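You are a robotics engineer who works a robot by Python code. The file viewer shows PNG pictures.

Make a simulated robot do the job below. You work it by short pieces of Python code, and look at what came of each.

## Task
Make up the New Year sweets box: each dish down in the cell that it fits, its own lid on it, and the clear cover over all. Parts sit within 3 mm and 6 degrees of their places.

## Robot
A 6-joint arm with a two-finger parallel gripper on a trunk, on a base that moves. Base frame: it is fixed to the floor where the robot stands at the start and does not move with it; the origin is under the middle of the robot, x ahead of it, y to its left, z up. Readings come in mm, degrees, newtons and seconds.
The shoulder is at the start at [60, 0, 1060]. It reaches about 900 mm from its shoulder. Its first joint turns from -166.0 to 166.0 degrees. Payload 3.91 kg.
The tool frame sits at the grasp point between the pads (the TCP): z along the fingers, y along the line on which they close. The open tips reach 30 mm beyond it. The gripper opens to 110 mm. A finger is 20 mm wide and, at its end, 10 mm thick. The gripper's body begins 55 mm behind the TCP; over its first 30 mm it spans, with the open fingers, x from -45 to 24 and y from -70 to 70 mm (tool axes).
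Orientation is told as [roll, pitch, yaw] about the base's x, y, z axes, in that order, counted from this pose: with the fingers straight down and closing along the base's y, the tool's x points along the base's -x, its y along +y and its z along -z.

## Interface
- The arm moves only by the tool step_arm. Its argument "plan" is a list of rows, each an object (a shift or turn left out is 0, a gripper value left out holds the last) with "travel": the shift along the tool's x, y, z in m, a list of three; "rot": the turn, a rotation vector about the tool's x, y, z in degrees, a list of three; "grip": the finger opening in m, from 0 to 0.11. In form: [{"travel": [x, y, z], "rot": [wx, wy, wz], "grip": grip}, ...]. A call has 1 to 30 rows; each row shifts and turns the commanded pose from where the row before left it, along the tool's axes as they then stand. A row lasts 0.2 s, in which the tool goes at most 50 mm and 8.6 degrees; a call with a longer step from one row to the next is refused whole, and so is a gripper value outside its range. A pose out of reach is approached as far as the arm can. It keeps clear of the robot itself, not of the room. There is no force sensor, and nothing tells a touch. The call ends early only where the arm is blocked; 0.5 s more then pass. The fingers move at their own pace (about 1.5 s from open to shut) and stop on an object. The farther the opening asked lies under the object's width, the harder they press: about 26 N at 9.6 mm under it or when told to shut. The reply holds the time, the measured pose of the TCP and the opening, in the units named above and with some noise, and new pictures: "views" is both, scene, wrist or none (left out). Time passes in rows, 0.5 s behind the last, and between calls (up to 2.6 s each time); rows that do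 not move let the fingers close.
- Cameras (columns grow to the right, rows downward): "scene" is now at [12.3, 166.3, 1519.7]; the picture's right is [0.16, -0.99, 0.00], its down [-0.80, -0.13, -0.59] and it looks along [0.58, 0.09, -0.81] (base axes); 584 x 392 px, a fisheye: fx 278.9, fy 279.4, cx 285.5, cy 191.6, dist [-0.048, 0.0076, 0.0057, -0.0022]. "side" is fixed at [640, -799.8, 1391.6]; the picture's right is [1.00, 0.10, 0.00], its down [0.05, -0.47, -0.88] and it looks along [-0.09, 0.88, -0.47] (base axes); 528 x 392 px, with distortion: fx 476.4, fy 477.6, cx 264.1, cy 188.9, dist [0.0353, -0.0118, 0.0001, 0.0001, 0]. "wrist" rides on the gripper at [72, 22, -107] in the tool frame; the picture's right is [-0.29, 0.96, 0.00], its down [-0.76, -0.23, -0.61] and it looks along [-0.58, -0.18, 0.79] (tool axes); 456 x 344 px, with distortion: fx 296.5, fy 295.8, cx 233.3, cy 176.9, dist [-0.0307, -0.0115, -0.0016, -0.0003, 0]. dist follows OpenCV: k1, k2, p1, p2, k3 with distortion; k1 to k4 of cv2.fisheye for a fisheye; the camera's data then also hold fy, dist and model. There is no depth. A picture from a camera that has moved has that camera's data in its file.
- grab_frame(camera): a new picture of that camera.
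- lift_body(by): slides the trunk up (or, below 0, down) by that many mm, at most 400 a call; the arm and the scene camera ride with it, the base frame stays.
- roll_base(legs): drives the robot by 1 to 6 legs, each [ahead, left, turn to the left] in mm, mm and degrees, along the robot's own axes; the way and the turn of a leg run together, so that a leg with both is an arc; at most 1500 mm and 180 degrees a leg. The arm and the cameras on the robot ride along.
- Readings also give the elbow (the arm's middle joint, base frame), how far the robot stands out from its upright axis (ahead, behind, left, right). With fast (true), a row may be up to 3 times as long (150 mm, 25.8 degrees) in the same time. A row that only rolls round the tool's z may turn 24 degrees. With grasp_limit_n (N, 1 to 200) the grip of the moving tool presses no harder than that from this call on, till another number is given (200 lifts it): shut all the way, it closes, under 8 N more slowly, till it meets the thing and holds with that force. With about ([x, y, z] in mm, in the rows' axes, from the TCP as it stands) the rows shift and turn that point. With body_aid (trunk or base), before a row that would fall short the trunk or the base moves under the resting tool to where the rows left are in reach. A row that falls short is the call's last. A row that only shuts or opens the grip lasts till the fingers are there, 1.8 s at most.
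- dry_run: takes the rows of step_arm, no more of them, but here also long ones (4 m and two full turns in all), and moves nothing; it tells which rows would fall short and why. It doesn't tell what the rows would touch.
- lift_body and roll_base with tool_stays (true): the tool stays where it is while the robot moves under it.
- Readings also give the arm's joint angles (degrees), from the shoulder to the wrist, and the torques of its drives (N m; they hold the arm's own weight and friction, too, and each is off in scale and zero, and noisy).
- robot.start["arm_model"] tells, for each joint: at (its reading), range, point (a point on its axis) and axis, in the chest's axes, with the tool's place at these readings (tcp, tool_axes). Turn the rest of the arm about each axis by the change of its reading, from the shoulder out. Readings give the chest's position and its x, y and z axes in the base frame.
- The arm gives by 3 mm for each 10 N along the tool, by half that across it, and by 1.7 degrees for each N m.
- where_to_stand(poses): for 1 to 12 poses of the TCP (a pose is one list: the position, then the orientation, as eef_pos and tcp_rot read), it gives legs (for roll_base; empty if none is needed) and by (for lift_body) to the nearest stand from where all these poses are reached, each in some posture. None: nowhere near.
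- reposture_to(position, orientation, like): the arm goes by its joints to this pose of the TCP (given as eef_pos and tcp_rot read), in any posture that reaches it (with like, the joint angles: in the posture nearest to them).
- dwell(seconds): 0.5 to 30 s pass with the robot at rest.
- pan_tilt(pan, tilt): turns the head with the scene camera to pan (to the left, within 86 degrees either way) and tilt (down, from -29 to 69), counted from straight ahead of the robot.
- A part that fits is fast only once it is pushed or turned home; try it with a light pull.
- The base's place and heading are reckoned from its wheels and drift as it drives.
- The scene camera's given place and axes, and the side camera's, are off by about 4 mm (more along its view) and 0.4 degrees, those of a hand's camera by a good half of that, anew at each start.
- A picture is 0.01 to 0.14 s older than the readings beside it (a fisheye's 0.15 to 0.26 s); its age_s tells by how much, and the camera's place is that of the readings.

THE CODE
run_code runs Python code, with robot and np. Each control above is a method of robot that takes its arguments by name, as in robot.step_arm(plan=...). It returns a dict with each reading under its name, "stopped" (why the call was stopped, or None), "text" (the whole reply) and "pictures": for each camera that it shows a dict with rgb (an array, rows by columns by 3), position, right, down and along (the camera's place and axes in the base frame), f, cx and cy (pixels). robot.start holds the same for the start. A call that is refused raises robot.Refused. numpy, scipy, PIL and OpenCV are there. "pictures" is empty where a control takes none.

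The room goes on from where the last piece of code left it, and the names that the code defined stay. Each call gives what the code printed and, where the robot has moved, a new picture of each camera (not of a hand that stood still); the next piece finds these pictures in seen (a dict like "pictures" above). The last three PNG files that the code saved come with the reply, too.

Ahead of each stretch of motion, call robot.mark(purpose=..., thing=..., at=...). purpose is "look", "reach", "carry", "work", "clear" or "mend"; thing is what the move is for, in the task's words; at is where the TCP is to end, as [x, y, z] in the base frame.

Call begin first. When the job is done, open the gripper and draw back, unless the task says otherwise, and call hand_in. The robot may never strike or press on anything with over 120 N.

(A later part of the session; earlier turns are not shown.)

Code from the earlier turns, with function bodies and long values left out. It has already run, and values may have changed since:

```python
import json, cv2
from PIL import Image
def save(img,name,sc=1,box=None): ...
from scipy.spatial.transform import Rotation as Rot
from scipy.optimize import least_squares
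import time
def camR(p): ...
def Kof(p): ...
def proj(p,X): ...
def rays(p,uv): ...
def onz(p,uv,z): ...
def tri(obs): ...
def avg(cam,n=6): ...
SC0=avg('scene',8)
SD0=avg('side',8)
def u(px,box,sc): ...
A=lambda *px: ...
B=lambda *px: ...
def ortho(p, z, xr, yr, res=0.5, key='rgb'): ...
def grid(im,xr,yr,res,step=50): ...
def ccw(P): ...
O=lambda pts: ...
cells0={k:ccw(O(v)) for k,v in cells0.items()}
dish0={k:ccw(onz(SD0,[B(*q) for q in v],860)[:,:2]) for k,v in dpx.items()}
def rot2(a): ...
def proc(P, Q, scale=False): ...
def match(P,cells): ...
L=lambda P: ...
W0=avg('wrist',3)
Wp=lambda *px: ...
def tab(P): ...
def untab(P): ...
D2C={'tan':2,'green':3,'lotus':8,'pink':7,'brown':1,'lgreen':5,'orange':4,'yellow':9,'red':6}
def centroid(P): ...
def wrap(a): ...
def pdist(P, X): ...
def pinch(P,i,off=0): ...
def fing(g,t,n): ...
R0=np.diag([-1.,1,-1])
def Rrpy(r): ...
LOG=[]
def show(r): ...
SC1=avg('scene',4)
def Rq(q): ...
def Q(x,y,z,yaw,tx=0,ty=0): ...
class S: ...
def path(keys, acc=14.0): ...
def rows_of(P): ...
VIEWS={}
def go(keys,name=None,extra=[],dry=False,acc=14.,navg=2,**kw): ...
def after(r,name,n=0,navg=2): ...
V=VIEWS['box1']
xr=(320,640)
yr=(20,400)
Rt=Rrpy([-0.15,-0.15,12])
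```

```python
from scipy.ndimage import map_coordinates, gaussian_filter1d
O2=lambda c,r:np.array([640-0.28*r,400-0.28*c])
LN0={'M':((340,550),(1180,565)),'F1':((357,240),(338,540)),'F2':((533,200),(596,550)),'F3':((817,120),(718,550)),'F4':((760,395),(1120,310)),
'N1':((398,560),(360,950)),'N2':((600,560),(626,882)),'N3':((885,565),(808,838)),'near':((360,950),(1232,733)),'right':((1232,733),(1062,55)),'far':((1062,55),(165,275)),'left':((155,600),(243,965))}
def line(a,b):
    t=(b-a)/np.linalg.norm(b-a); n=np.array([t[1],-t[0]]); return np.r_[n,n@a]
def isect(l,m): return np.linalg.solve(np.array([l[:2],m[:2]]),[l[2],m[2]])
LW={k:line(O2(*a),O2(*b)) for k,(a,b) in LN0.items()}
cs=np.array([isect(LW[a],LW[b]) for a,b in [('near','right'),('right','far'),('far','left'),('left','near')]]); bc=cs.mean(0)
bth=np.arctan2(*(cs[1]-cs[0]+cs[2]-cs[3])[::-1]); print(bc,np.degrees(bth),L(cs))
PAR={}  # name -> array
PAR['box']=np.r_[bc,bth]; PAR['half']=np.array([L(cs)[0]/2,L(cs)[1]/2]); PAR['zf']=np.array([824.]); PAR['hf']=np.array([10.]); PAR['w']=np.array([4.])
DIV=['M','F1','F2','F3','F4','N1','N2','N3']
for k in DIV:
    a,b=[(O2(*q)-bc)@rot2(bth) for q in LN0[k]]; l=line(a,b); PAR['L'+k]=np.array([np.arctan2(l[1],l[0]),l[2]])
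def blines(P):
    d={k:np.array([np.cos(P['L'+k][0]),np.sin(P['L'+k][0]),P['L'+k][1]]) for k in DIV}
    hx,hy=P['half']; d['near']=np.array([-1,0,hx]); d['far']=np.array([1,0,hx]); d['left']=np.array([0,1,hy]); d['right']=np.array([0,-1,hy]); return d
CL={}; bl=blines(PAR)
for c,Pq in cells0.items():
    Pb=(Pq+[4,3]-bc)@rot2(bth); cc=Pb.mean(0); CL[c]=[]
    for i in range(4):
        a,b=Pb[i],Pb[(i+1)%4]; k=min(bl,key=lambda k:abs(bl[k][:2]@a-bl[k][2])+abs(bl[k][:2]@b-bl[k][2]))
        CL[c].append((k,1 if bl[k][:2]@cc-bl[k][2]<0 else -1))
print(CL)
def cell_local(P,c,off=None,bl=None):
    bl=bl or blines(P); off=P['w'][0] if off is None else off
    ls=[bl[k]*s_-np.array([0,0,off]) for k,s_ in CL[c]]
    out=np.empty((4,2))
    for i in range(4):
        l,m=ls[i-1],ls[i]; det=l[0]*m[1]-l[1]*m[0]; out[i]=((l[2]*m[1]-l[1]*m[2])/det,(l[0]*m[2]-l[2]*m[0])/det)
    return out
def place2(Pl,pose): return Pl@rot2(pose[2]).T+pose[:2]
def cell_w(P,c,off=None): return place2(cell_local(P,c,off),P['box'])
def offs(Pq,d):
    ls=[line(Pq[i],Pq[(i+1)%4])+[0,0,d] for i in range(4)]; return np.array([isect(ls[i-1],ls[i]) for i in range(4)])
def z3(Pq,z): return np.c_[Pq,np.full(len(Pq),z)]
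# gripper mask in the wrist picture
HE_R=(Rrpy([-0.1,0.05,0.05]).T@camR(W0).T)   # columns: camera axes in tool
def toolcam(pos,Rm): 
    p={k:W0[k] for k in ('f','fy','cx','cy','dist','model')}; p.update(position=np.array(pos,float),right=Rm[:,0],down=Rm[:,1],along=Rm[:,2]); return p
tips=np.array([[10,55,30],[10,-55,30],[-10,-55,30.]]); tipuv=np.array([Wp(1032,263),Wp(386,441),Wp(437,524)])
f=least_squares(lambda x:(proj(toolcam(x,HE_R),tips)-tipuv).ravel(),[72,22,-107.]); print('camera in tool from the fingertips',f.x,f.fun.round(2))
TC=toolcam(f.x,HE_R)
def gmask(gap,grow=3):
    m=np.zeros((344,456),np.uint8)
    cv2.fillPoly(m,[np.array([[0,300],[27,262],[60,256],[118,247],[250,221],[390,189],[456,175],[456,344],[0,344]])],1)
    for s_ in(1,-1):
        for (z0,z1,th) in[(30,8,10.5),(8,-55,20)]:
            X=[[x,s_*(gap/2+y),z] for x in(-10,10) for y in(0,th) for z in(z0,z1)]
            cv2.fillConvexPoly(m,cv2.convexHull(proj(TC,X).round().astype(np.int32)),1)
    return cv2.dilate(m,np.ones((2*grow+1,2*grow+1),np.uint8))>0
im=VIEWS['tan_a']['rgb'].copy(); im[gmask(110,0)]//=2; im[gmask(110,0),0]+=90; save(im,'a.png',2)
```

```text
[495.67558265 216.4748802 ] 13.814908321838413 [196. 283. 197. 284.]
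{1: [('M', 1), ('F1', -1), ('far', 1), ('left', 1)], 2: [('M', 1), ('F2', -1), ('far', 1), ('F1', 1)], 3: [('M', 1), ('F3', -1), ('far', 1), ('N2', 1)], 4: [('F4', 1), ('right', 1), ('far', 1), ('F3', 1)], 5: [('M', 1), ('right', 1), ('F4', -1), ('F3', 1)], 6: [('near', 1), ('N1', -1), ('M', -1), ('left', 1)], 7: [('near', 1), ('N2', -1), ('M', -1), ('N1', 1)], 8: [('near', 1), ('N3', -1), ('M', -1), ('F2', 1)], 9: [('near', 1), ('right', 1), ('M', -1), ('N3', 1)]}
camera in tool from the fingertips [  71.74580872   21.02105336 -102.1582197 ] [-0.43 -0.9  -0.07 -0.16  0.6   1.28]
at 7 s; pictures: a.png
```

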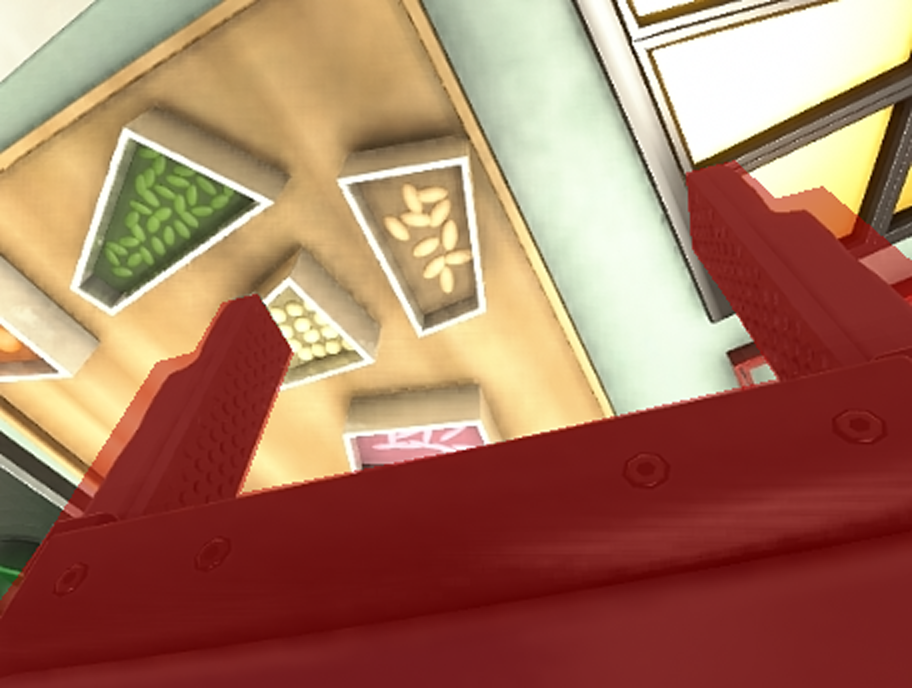

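```python
from scipy.sparse import lil_matrix
PAR['LML']=PAR['LM'].copy(); DIV.append('ML')
for c in (1,2,6,7): CL[c]=[('ML' if k=='M' else k,s_) for k,s_ in CL[c]]
CL[3][3]=('F2',1); CL[8][3]=('N2',1)
HE0=np.array([72,22,-107.])
PAR['he']=np.r_[f.x-HE0,0,0,0]
PAR['zr']=np.array([860.])
for k in dish0: PAR['D'+k]=offs(dish0[k],-0.5).ravel()
VW={}
def addview(name,p,kind,gap=None,stand=1,mask=None):
    v=dict(p=p,kind=kind,stand=stand,name=name,meas={})
    if kind=='wrist':
        v['Rt']=camR(p).T@np.linalg.inv(HE_R); U,_,Vt=np.linalg.svd(v['Rt']); v['Rt']=U@Vt
        v['t']=p['position']-v['Rt']@HE0; v['mask']=gmask(gap if gap is not None else p['r']['finger_gap'])
    else:
        U,_,Vt=np.linalg.svd(camR(p).T); v['Rc']=U@Vt; v['mask']=np.zeros(p['rgb'].shape[:2],bool)
    if mask is not None: v['mask']=v['mask']|mask
    VW[name]=v; PAR['v'+name]=np.zeros(6); PAR['b'+name]=np.zeros(1); return v
U,_,Vt=np.linalg.svd(HE_R); HE_R=U@Vt
def rv(x): return cv2.Rodrigues(np.radians(np.array(x,float)))[0]
def hecam(P): return HE0+P['he'][:3],rv(P['he'][3:])@HE_R
def toolpose(P,v):
    d=P['v'+v['name']]; return v['t']+d[:3],rv(d[3:])@v['Rt']
def campose(P,v):
    d=P['v'+v['name']]
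    if v['kind']=='wrist':
        t,Rt=toolpose(P,v); c,Rc=hecam(P); return t+Rt@c,Rt@Rc
    return v['p']['position']+d[:3],rv(d[3:])@v['Rc']
def cam(name,P=None):
    v=VW[name]; c,Rc=campose(P or PAR,v); p=dict(v['p']); p.update(position=c,right=Rc[:,0],down=Rc[:,1],along=Rc[:,2]); return p
def camrays(p,uv):
    q=dict(p); q.update(position=np.zeros(3),right=np.eye(3)[0],down=np.eye(3)[1],along=np.eye(3)[2]); return rays(q,uv)
def segs(P,obj,C):
    # the four 3D edges of a thing, as seen from C
    if obj[0]=='cell':
        Pq=cell_w(P,obj[1]); out=[]
        for i in range(4):
            a,b=Pq[i],Pq[(i+1)%4]; inside=(b[0]-a[0])*(C[1]-a[1])-(b[1]-a[1])*(C[0]-a[0])>0
            z=P['zf'][0]+(0 if inside else P['hf'][0]); out.append((np.r_[a,z],np.r_[b,z]))
        return out
    if obj[0]=='dish': X=z3(P['D'+obj[1]].reshape(4,2),P['zr'][0])
    elif obj[0]=='fun': X=FUN[obj[1]](P,*obj[2:])
    return [(X[i],X[(i+1)%4]) for i in range(4)]
FUN={}
def chan(p,kind):
    im=p['rgbf']
    if kind=='rim': return im.min(2)
    if kind=='cell': return (im[...,0]+im[...,1])/2
    if kind=='red': return im[...,0]-1.15*im[...,1]
def find_edge(p,mask,A_,B_,kind,win,trim=4,wid=2.5,step=2.0):
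    img=p.setdefault('ch'+kind,chan(p,kind)); l=np.linalg.norm(B_-A_)
    if min((A_-p['position'])@p['along'],(B_-p['position'])@p['along'])<20: return np.zeros((0,2)),[]
    lp=np.linalg.norm(np.diff(proj(p,[A_,B_]),axis=0)); n=int(min(lp/step,40))
    t0,t1=(trim,trim) if np.isscalar(trim) else trim
    if n<2 or l<t0+t1+2: return np.zeros((0,2)),[]
    ts=np.linspace(t0/l,1-t1/l,n); X=A_+ts[:,None]*(B_-A_); uv=proj(p,X); d=proj(p,X+(B_-A_)/l*0.5)-uv; d/=np.linalg.norm(d,axis=1)[:,None]
    tt=(B_-A_)/l; inn=proj(p,X+np.array([-tt[1],tt[0],0]))-uv; nn=np.c_[-d[:,1],d[:,0]]; sc=np.sum(nn*inn,1); nn*=np.sign(sc)[:,None]; sc=np.abs(sc)
    ok=(rays(p,uv)*(X-p['position'])).sum(1)/np.linalg.norm(X-p['position'],axis=1)>0.9999
    out=[];info=[]; H,W_=img.shape
    for q,m,dd,s_,o in zip(uv,nn,d,sc,ok):
        if not o: continue
        hw=wid*s_/2 if kind=='rim' else 0
        ext=win+hw+2.5; o_=np.arange(-ext,ext+.01,0.2); pts=q+o_[:,None]*m
        if pts[:,0].min()<1 or pts[:,1].min()<1 or pts[:,0].max()>W_-2 or pts[:,1].max()>H-2: continue
        core=pts[np.abs(o_)<hw+1.5]
        if mask[core[:,1].round().astype(int),core[:,0].round().astype(int)].any(): continue
        pr=np.mean([map_coordinates(img,(pts+k*dd)[:,::-1].T,order=1) for k in(-.7,0,.7)],0)
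        g=gaussian_filter1d(pr,2.5,order=1)*5
        def peak(sig,lo,hi):
            idx=np.where((o_>=lo)&(o_<=hi))[0]; i=idx[np.argmax(sig[idx])]
            if i in(idx[0],idx[-1]): return None
            j=np.arange(max(i-8,0),min(i+9,len(sig))); w_=np.maximum(sig[j]-0.4*sig[i],0); 
            return ((w_*o_[j]).sum()/w_.sum(),sig[i]) if sig[i]>0 else None
        if kind=='rim':
            h=max(hw,0.9); resp=np.interp(o_-h,o_,g)-np.interp(o_+h,o_,g); resp=np.minimum(resp,3*np.minimum(np.interp(o_-h,o_,g),-np.interp(o_+h,o_,g)))
            k=peak(resp,-win,win)
            if k is None or k[1]<14: continue
            e1=peak(g,k[0]-h-1.3,k[0]-h+1.3); e2=peak(-g,k[0]+h-1.3,k[0]+h+1.3)
            if e1 is None or e2 is None: continue
            out.append(q+m*(e1[0]+e2[0])/2); info.append((e2[0]-e1[0])/s_)
        else:
            k=peak(g,-win,win)
            if k is None or k[1]<(18 if kind=='cell' else 10): continue
            out.append(q+m*k[0]); info.append(k[1])
    return np.array(out).reshape(-1,2),info
KIND={}
def measure(name,objs,win,mask=None):
    v=VW[name]; p=cam(name); m=v['mask'] if mask is None else v['mask']|mask
    for obj in objs:
        kind={'cell':'cell','dish':'rim'}.get(obj[0]) or KIND[obj[1]]
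        res=[find_edge(p,m,a,b,kind,win,trim=7 if kind=='cell' else 4) for a,b in segs(PAR,obj,p['position'])]
        if sum(len(x[0]) for x in res)>0: v['meas'][obj]=[dict(uv=x[0],r=camrays(p,x[0]) if len(x[0]) else np.zeros((0,3)),info=x[1],kind=kind) for x in res]
        else: v['meas'].pop(obj,None)
SIG={'wrist':0.35,'scene':0.5,'side':0.4}
def vres(P,v,only=None):
    C,Rc=campose(P,v); out=[]
    for obj,ms in v['meas'].items():
        if only is not None and obj not in only: continue
        for (a,b),m in zip(segs(P,obj,C),ms):
            if len(m['r'])==0: continue
            a=a-C;b=b-C; n=np.array([a[1]*b[2]-a[2]*b[1],a[2]*b[0]-a[0]*b[2],a[0]*b[1]-a[1]*b[0]])@Rc; n/=np.sqrt(n@n)
            e=v['p']['f']*(m['r']@n)/np.maximum(m['r'][:,2],0.5)**(1 if v['kind']!='scene' else 0)
            if m['kind']!='rim': e=e+P['b'+v['name']][0]
            out.append(e)
    return np.concatenate(out) if out else np.zeros(0)
TIPS=[(tips,tipuv)]
def priors(P,views):
    out=[P['he']/[3,3,3.5,.25,.25,.25]]
    c,Rc=hecam(P)
    for X,uv in TIPS: out.append((proj(toolcam(c,Rc),X)-uv).ravel()/1.0)
    for n in views:
        v=VW[n]; s_=[.7,.7,.7,.15,.15,.15] if v['kind']=='wrist' else [6,6,6,.5,.5,.5]
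        out+= [P['v'+n]/v.get('sig',s_),P['b'+n]/0.3]
    for fn in XPRI: out.append(fn(P))
    return np.concatenate(out)
XPRI=[]
def solve(keys,views,iters=6,only=None,verbose=True):
    keys=list(keys); sizes=[len(PAR[k]) for k in keys]; ofs=np.r_[0,np.cumsum(sizes)]
    for it in range(iters):
        base={n:vres(PAR,VW[n],only) for n in views}; pr=priors(PAR,views)
        wts={n:1/SIG[VW[n]['kind']]/2/np.sqrt(1+(base[n]/(SIG[VW[n]['kind']]*(1.5 if it>1 else 4)))**2) for n in views}
        r0=np.concatenate([base[n]*wts[n] for n in views]+[pr]); J=np.zeros((len(r0),ofs[-1])); ro=np.r_[0,np.cumsum([len(base[n]) for n in views])]
        for k,o in zip(keys,ofs):
            for j in range(len(PAR[k])):
                P=dict(PAR); P[k]=PAR[k].copy(); P[k][j]+=1e-4
                for vi,n in enumerate(views):
                    if k[0] in 'vb' and k[1:] in VW and k[1:]!=n: continue
                    if k[0]=='D' and not any(k[1:] in ob for ob in VW[n]['meas']): continue
                    J[ro[vi]:ro[vi+1],o+j]=(vres(P,VW[n],only)-base[n])*wts[n]/1e-4
                J[ro[-1]:,o+j]=(priors(P,views)-pr)/1e-4
        Hs=J.T@J+np.eye(ofs[-1])*1e-3; dx=-np.linalg.solve(Hs,J.T@r0)
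        for k,o in zip(keys,ofs): PAR[k]=PAR[k]+dx[o:o+len(PAR[k])]
        if it>1 and np.abs(dx).max()<0.02: break
    sd=np.sqrt(np.diag(np.linalg.inv(Hs))); S.sd={k:sd[o:o+len(PAR[k])] for k,o in zip(keys,ofs)}
    if verbose:
        for n in views:
            e=vres(PAR,VW[n],only); print(' ',n,len(e),'med',np.round(np.median(np.abs(e)),2) if len(e) else '','out',int((np.abs(e)>1).sum()),PAR['v'+n].round(2),PAR['b'+n].round(2))
def overlay(name,fn,sc=3,box=None,objs=None,extra=[]):
    v=VW[name]; p=cam(name); box=box or (0,0,p['rgb'].shape[1],p['rgb'].shape[0])
    im=cv2.resize(p['rgb'][box[1]:box[3],box[0]:box[2]],None,fx=sc,fy=sc,interpolation=cv2.INTER_CUBIC)
    T=lambda uv:(((uv-box[:2]+.5)*sc-.5)*16).round().astype(np.int32)
    def dr(a,b,col):
        X=np.linspace(a,b,12)
        if ((X-p['position'])@p['along']/np.linalg.norm(X-p['position'],axis=1)).min()>0.55: cv2.polylines(im,[T(proj(p,X))],False,col,1,cv2.LINE_AA,4)
    for obj in (v['meas'] if objs is None else objs):
        for a,b in segs(PAR,obj,p['position']): dr(a,b,(0,90,255))
        for m in v['meas'].get(obj,[]):
            for q in T(m['uv']): cv2.circle(im,tuple(int(x) for x in q),20,(255,0,255),-1,cv2.LINE_AA,4)
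    for X,col in extra:
        for i in range(len(X)): dr(X[i],X[(i+1)%len(X)],col)
    Image.fromarray(im).save(fn)
def polymask(shape,pts):
    m=np.zeros(shape[:2],np.uint8); cv2.fillPoly(m,[np.array(pts,np.int32)],1); return m>0
armmask=polymask(SC0['rgb'].shape,[(0,230),(260,240),(380,218),(395,200),(430,172),(470,155),(584,150),(584,392),(0,392)])
addview('box1',VIEWS['box1'],'wrist'); addview('tan_a',VIEWS['tan_a'],'wrist'); addview('side0',SD0,'side'); addview('sc1',SC1,'scene',mask=armmask); addview('sc0',SC0,'scene',mask=armmask)
CELLS=[('cell',c) for c in range(1,10)]; DISH=[('dish',k) for k in dish0]
for n in VW: measure(n,CELLS+DISH,3)
overlay('box1','a.png',3); overlay('tan_a','b.png',3); overlay('sc1','c.png',6,(160,120,400,260))
```

```text
at 7 s; pictures: a.png, b.png, c.png
```

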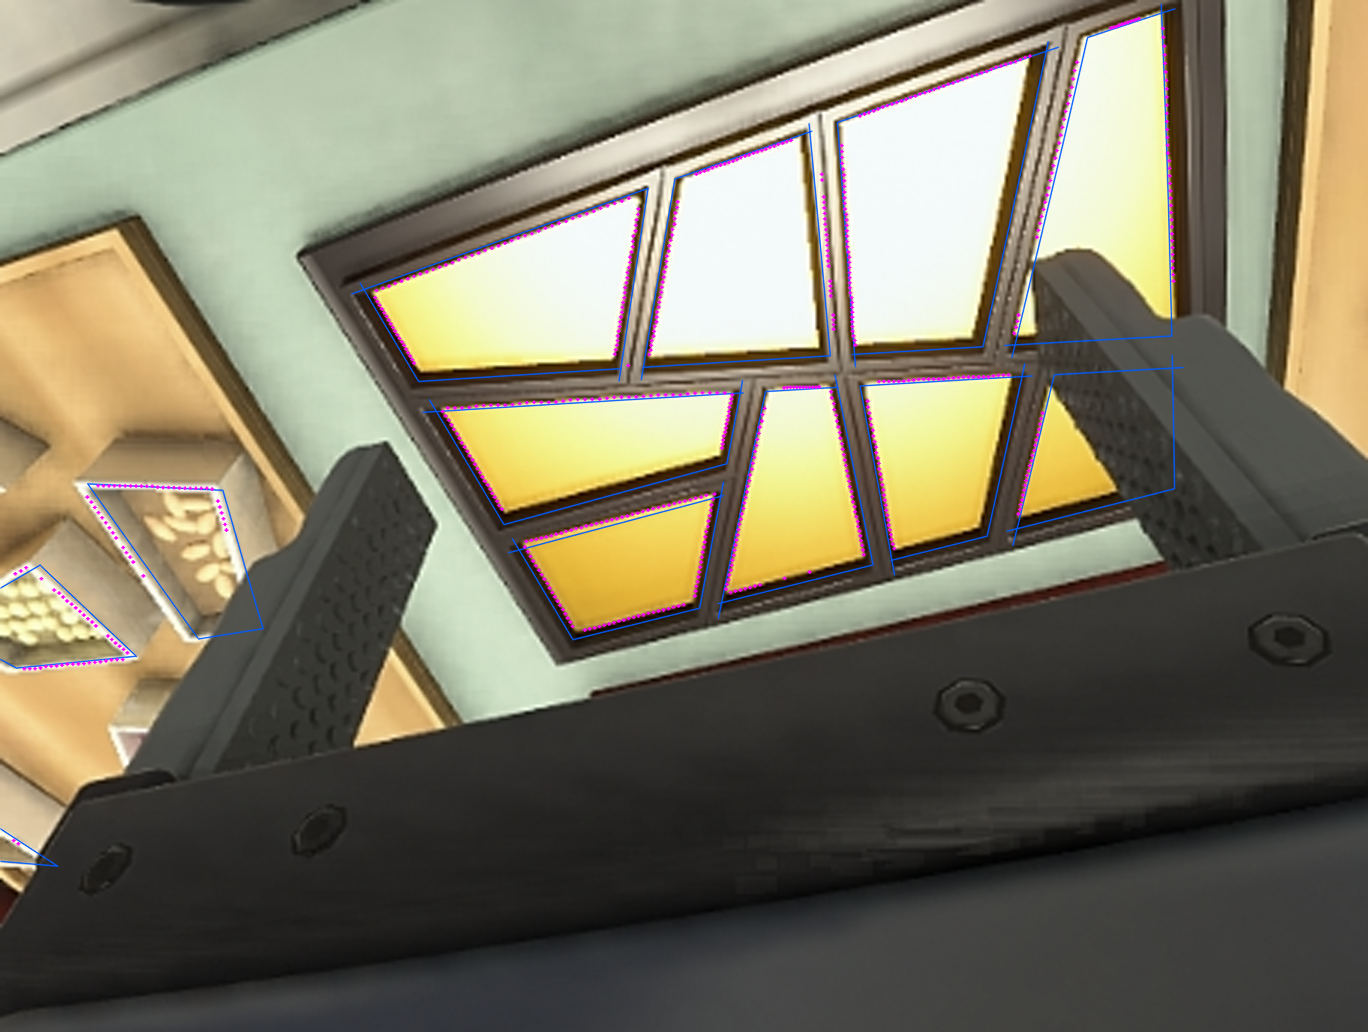

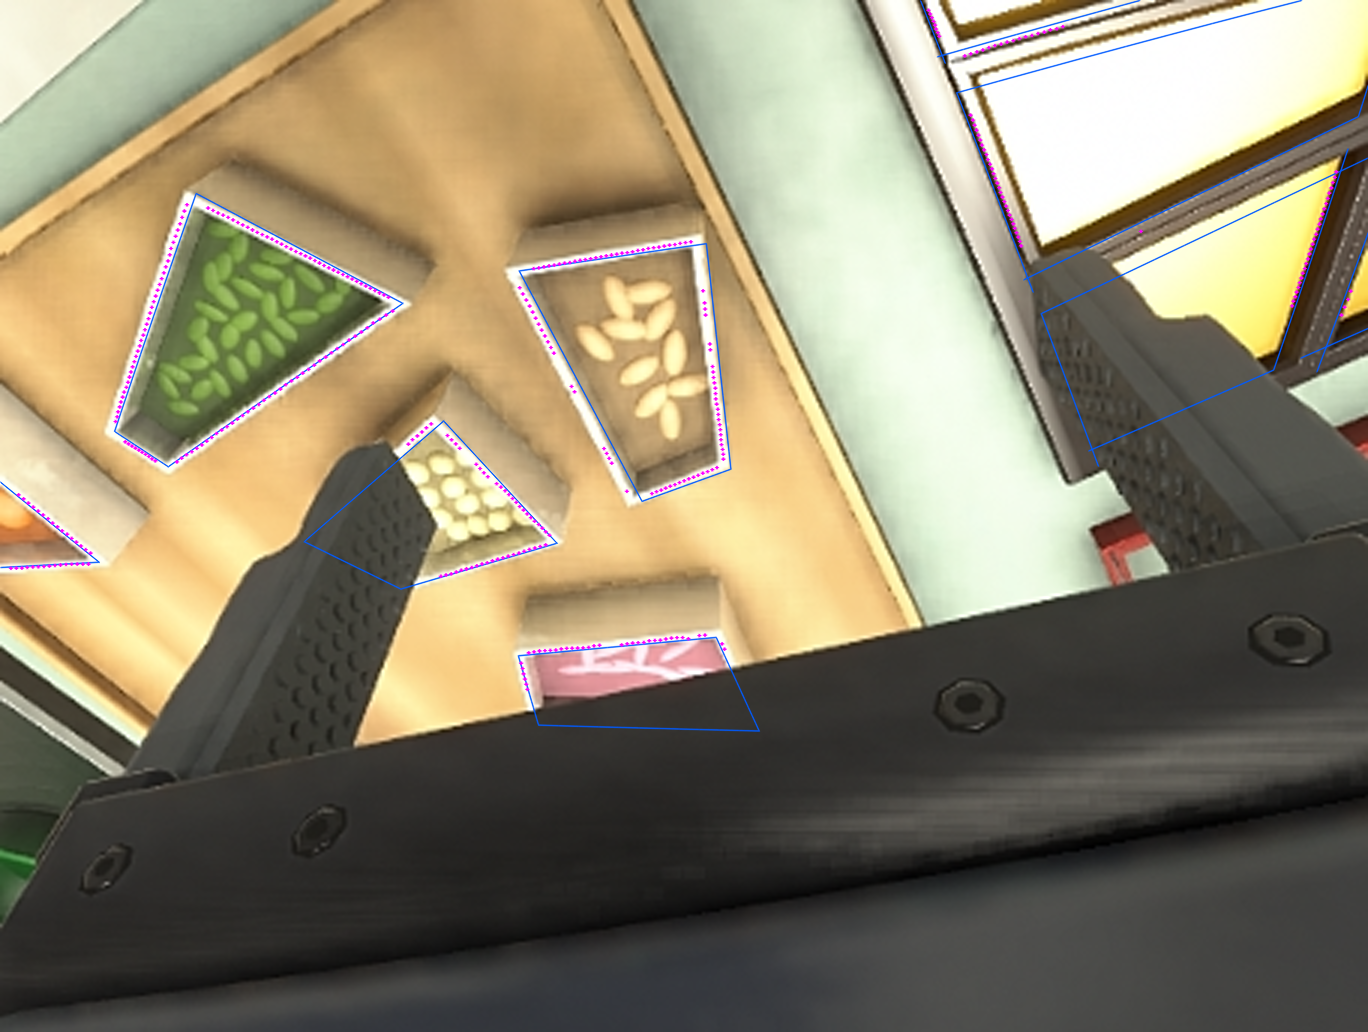

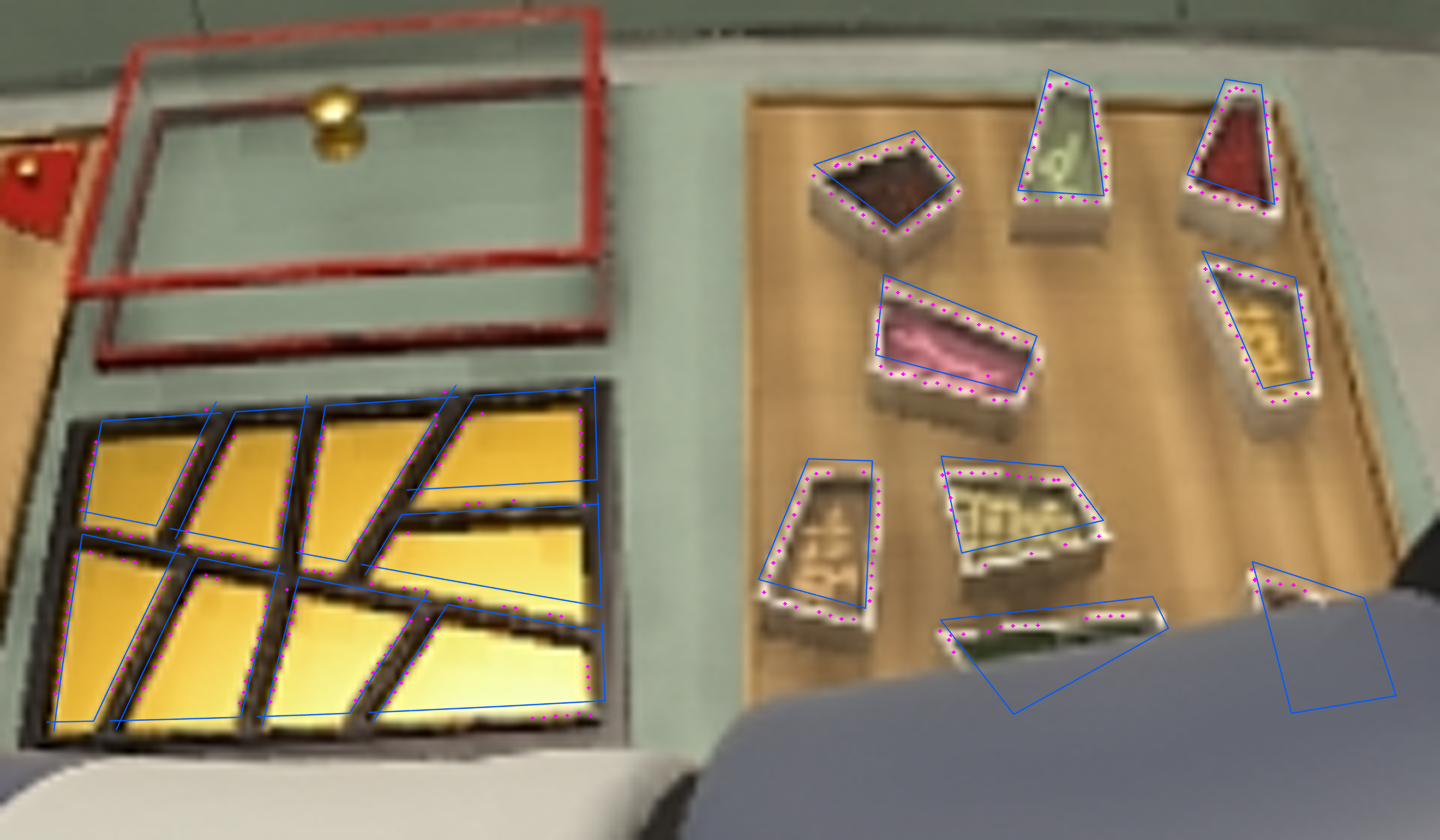

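```python
BOXK=['box','half','zf','hf','w']+['L'+k for k in DIV]
def allkeys(views): return BOXK+['zr','he']+['D'+k for k in dish0]+['v'+n for n in views]+['b'+n for n in views]
vs=list(VW)
t0=time.time()
for it,win in enumerate([4,3,2,1.5]):
    for n in vs: measure(n,(CELLS if (n!='tan_a' or it>0) else [])+DISH,win if VW[n]['kind']=='wrist' else min(win,3))
    solve(allkeys(vs),vs,iters=4,verbose=it==3)
    print(time.time()-t0,{k:PAR[k].round(2) for k in ['box','half','zf','hf','w','zr','he']})
print({k:S.sd[k].round(2) for k in ['box','half','zf','hf','w','zr','he']})
def gaps(k):
    Dp=PAR['D'+k].reshape(4,2); Cp=cell_w(PAR,D2C[k])
    def res(x):
        Dq=place2(Dp-Dp.mean(0),x[:3]); return np.concatenate([[line(Cp[i],Cp[(i+1)%4])[2]-line(Cp[i],Cp[(i+1)%4])[:2]@Dq[j]-x[3] for j in(i,(i+1)%4)] for i in range(4)])
    f=least_squares(res,np.r_[Cp.mean(0),proc(Dp,Cp)[0],3]); return f.x,f.fun
for k in dish0: x,e=gaps(k); print(k,'centre line to fence',x[3].round(2),e.round(1))
for k in ('tan','green'): print([np.round(np.median(m['info']),2) for m in VW['tan_a']['meas'][('dish',k)]])
overlay('box1','a.png',3); overlay('tan_a','b.png',3); overlay('side0','c.png',5,(170,150,480,370))
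```

```text
6.930722713470459 {'box': array([4.9237e+02, 2.1947e+02, 2.5000e-01]), 'half': array([ 96.21, 141.66]), 'zf': array([825.13]), 'hf': array([6.51]), 'w': array([4.96]), 'zr': array([856.29]), 'he': array([-0.2 , -2.06,  4.3 , -0.32,  0.09, -0.24])}
14.081331729888916 {'box': array([4.9228e+02, 2.1907e+02, 2.5000e-01]), 'half': array([ 96.14, 141.46]), 'zf': array([825.75]), 'hf': array([6.96]), 'w': array([5.24]), 'zr': array([856.07]), 'he': array([-0.03, -1.8 ,  4.42, -0.26,  0.  , -0.16])}
20.783611059188843 {'box': array([4.9179e+02, 2.1898e+02, 2.5000e-01]), 'half': array([ 95.89, 141.14]), 'zf': array([826.43]), 'hf': array([6.95]), 'w': array([5.37]), 'zr': array([856.48]), 'he': array([-0.02, -1.78,  4.42, -0.26,  0.  , -0.16])}
  box1 996 med 0.07 out 0 [ 0.1   0.18 -1.16  0.05  0.05  0.01] [0.07]
  tan_a 442 med 0.05 out 2 [-0.29 -0.11  1.12  0.03 -0.02 -0.07] [0.07]
  side0 877 med 0.07 out 5 [ 2.91 -3.5   0.07 -0.04 -0.13  0.24] [0.03]
  sc1 549 med 0.12 out 2 [ 4.91 -2.88  1.72  0.1  -0.08  0.23] [-0.05]
  sc0 530 med 0.13 out 0 [ 6.    0.64  1.12 -0.07 -0.1   0.24] [-0.08]
27.813233137130737 {'box': array([4.8953e+02, 2.1830e+02, 2.5000e-01]), 'half': array([ 94.93, 139.99]), 'zf': array([828.84]), 'hf': array([7.14]), 'w': array([5.98]), 'zr': array([858.25]), 'he': array([-0.17, -1.28,  4.45, -0.11,  0.04, -0.07])}
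{'box': array([1. , 0.8, 0. ]), 'half': array([0.39, 0.53]), 'zf': array([1.42]), 'hf': array([0.3]), 'w': array([0.17]), 'zr': array([1.33]), 'he': array([0.55, 0.49, 0.74, 0.12, 0.15, 0.15])}
tan centre line to fence 2.47 [-0.2  0.2  0.  -0.  -0.1  0.1  0.1 -0.1]
green centre line to fence 2.45 [-0.2  0.1 -0.   0.1  0.  -0.1  0.1 -0. ]
lotus centre line to fence 2.46 [ 0.2  0.  -0.  -0.2  0.   0.1 -0.2  0. ]
pink centre line to fence 2.39 [-0.1  0.   0.2 -0.   0.1 -0.2 -0.   0.1]
brown centre line to fence 2.14 [-0.2  0.2 -0.1  0.1  0.2 -0.2  0.  -0. ]
lgreen centre line to fence 2.57 [-0.1  0.2 -0.1  0.   0.4 -0.3 -0.5  0.3]
orange centre line to fence 2.49 [ 0.1 -0.   0.1 -0.1 -0.1  0.1 -0.1  0.1]
yellow centre line to fence 2.44 [-0.   0.1 -0.3  0.2  0.2 -0.   0.  -0.1]
red centre line to fence 2.48 [-0.   0.3 -0.2 -0.1  0.   0.2 -0.  -0.2]
[np.float64(2.92), np.float64(3.29), np.float64(3.34), np.float64(3.22)]
[np.float64(3.97), np.float64(2.94), np.float64(3.07), np.float64(3.15)]
at 7 s; pictures: a.png, b.png, c.png
```

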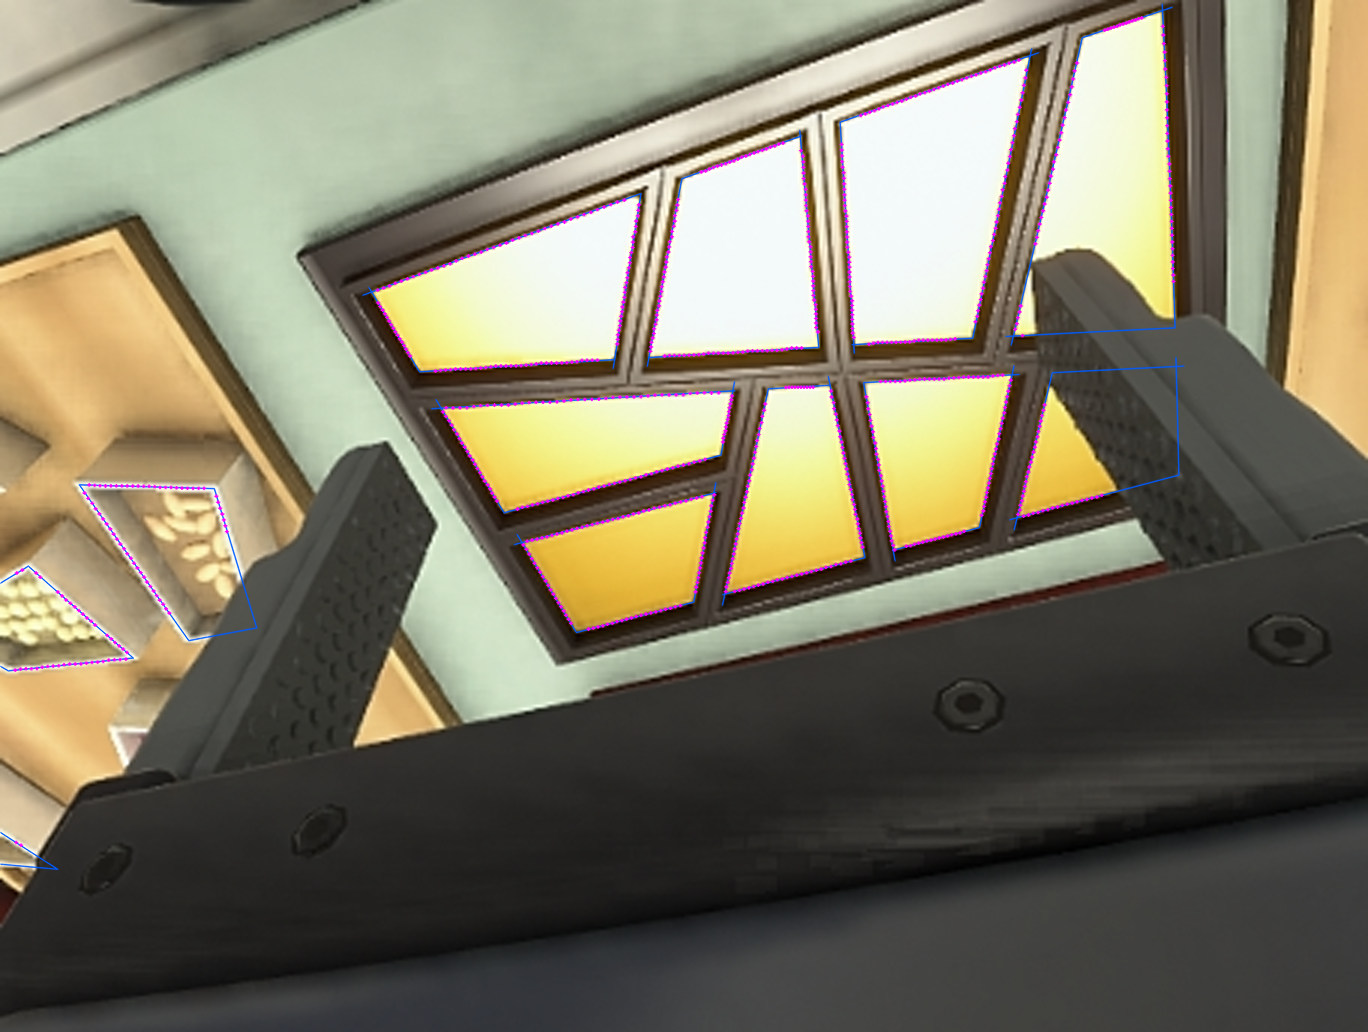

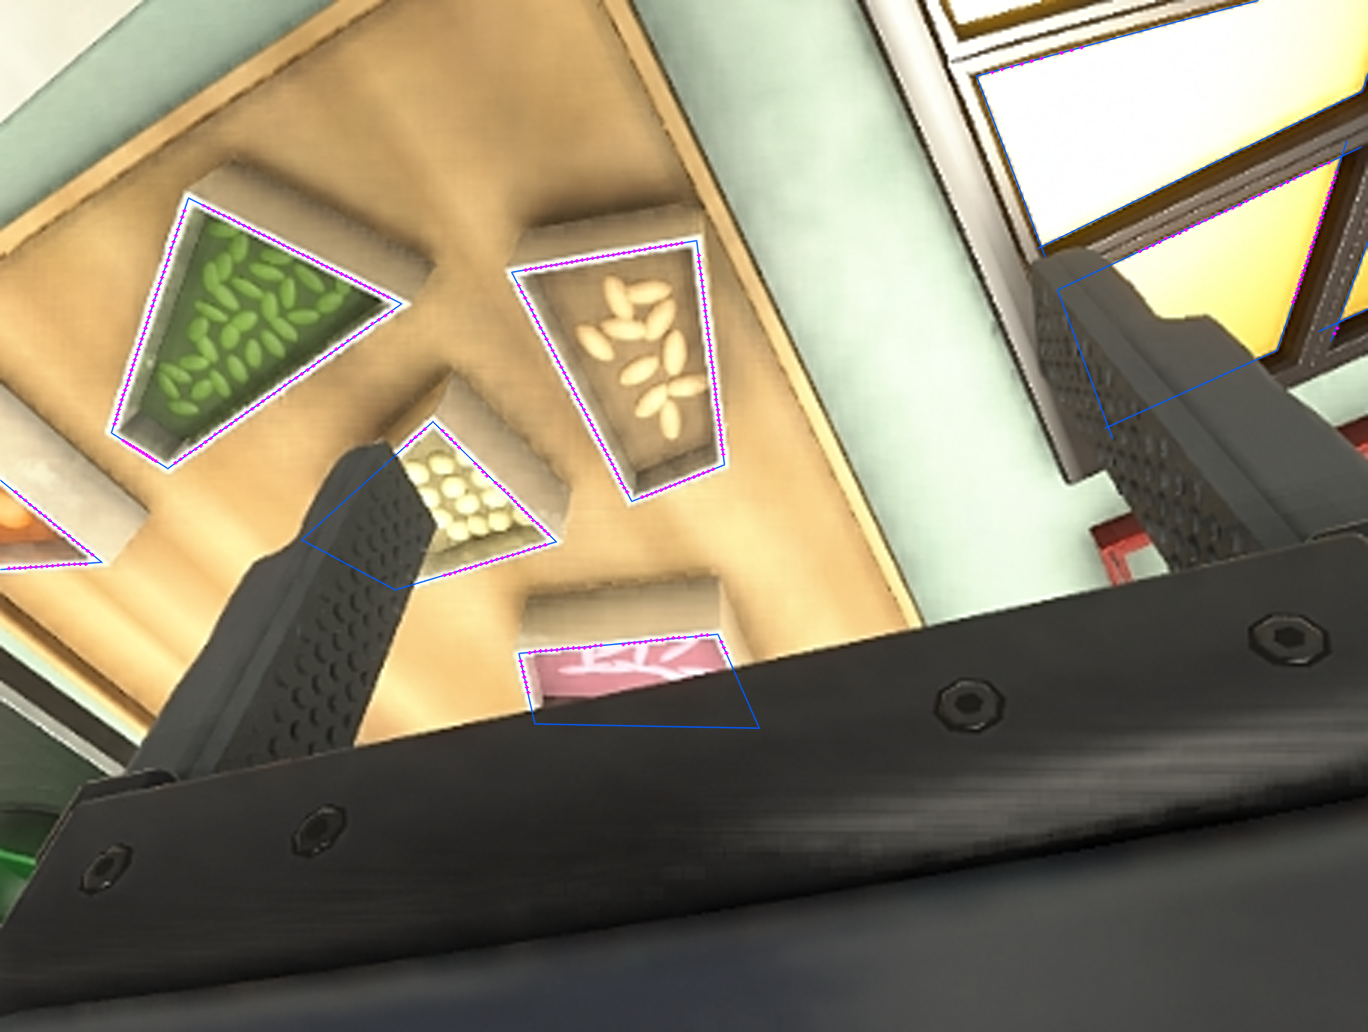

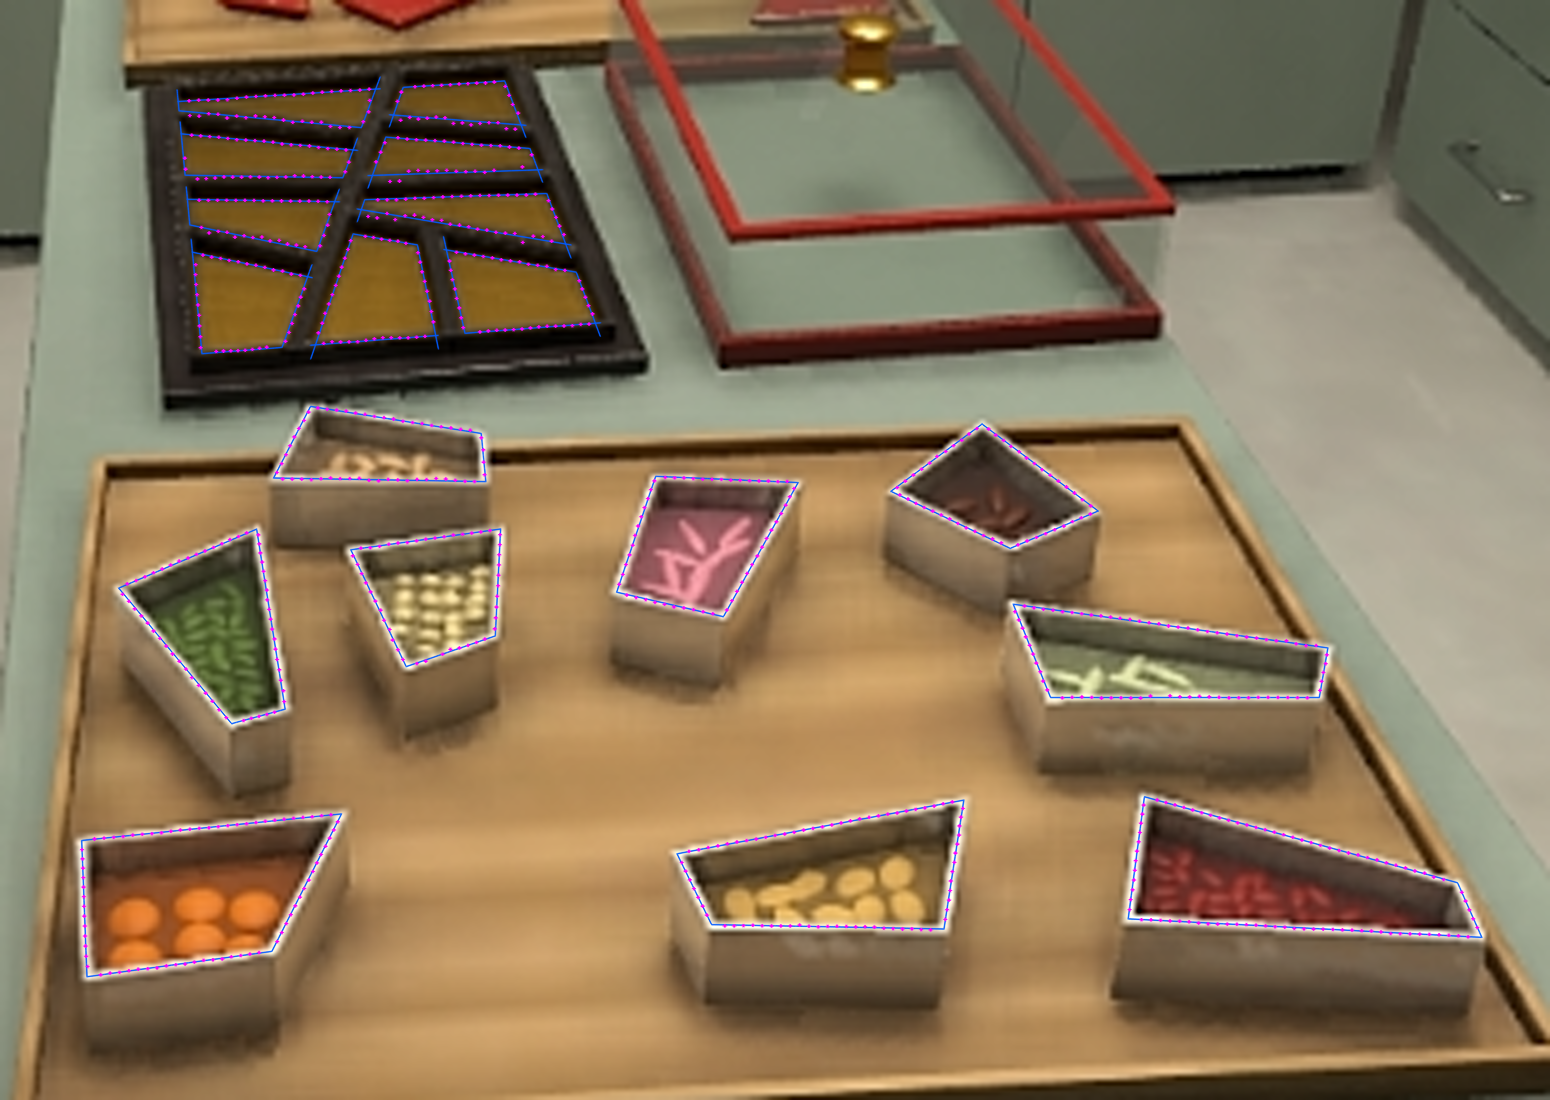

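```python
def wallprof(name,k,i,side,zs,frac=(0.25,0.75)):
    p=cam(name); Pq=offs(PAR['D'+k].reshape(4,2),1.5*side); a,b=Pq[i],Pq[(i+1)%4]
    out=[]
    for z in zs:
        X=z3(a+np.linspace(*frac,25)[:,None]*(b-a),PAR['zr'][0]-z); uv=proj(p,X)
        out.append([map_coordinates(p['rgbf'][...,c],uv[:,::-1].T,order=1).mean() for c in range(3)])
    return np.array(out)
zs=np.arange(3,48,0.5)
for name in ('side0','tan_a','box1'):
  C=cam(name)['position']
  for k in dish0:
    if ('dish',k) not in VW[name]['meas']: continue
    Pq=PAR['D'+k].reshape(4,2)
    for i in range(4):
        l=line(Pq[i],Pq[(i+1)%4]); dd=(l[:2]@C[:2]-l[2])/(C[2]-858)
        if abs(dd)<0.35 or len(VW[name]['meas'][('dish',k)][i]['uv'])<8: continue
        pr=wallprof(name,k,i,1 if dd>0 else -1,zs); g=np.linalg.norm(np.gradient(pr,axis=0),axis=1)
        sel=(zs>25) if dd>0 else ((zs>7)&(zs<22))
        print(name,k,i,'outer bottom' if dd>0 else 'fill',zs[sel][np.argmax(g[sel])],g[sel].max().round(1),end=' | ')
  print()
save(VIEWS['tan_a']['rgb'],'a.png',9,(300,0,456,130))
save(VIEWS['tan_a']['rgb'],'b.png',7,(30,45,260,185))
```

```text
side0 tan 0 fill 8.5 5.7 | side0 tan 1 outer bottom 43.5 13.9 | side0 tan 3 fill 14.0 13.3 | side0 green 2 fill 14.0 5.6 | side0 green 3 outer bottom 30.5 4.8 | side0 lotus 0 outer bottom 42.5 6.3 | side0 lotus 2 fill 15.0 22.4 | side0 pink 0 fill 14.0 12.8 | side0 pink 2 outer bottom 42.0 8.4 | side0 pink 3 outer bottom 47.5 1.6 | side0 brown 0 outer bottom 30.5 8.6 | side0 brown 1 fill 18.0 7.3 | side0 brown 2 fill 12.5 6.3 | side0 brown 3 outer bottom 40.5 4.8 | side0 lgreen 0 fill 14.0 18.4 | side0 lgreen 1 outer bottom 47.0 2.5 | side0 lgreen 2 outer bottom 41.5 10.4 | side0 orange 0 fill 14.5 6.8 | side0 orange 2 outer bottom 41.5 6.0 | side0 orange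 3 outer bottom 44.5 1.4 | side0 yellow 0 fill 20.0 15.8 | side0 yellow 2 outer bottom 43.0 4.8 | side0 red 1 fill 17.0 4.8 | side0 red 3 outer bottom 41.5 5.6 | 
tan_a tan 2 fill 14.5 10.1 | tan_a green 0 fill 13.0 5.3 | tan_a green 2 outer bottom 40.0 4.5 | tan_a lotus 1 fill 15.5 23.4 | tan_a lotus 2 outer bottom 28.5 3.2 | tan_a pink 1 outer bottom 35.5 7.0 | tan_a orange 0 outer bottom 29.5 24.4 | tan_a orange 3 fill 15.0 9.7 | 
box1 tan 0 outer bottom 38.0 6.5 | box1 tan 1 fill 16.0 8.4 | box1 lotus 1 fill 15.5 21.6 | box1 lotus 2 outer bottom 32.0 15.6 |
at 7 s; pictures: a.png, b.png
```

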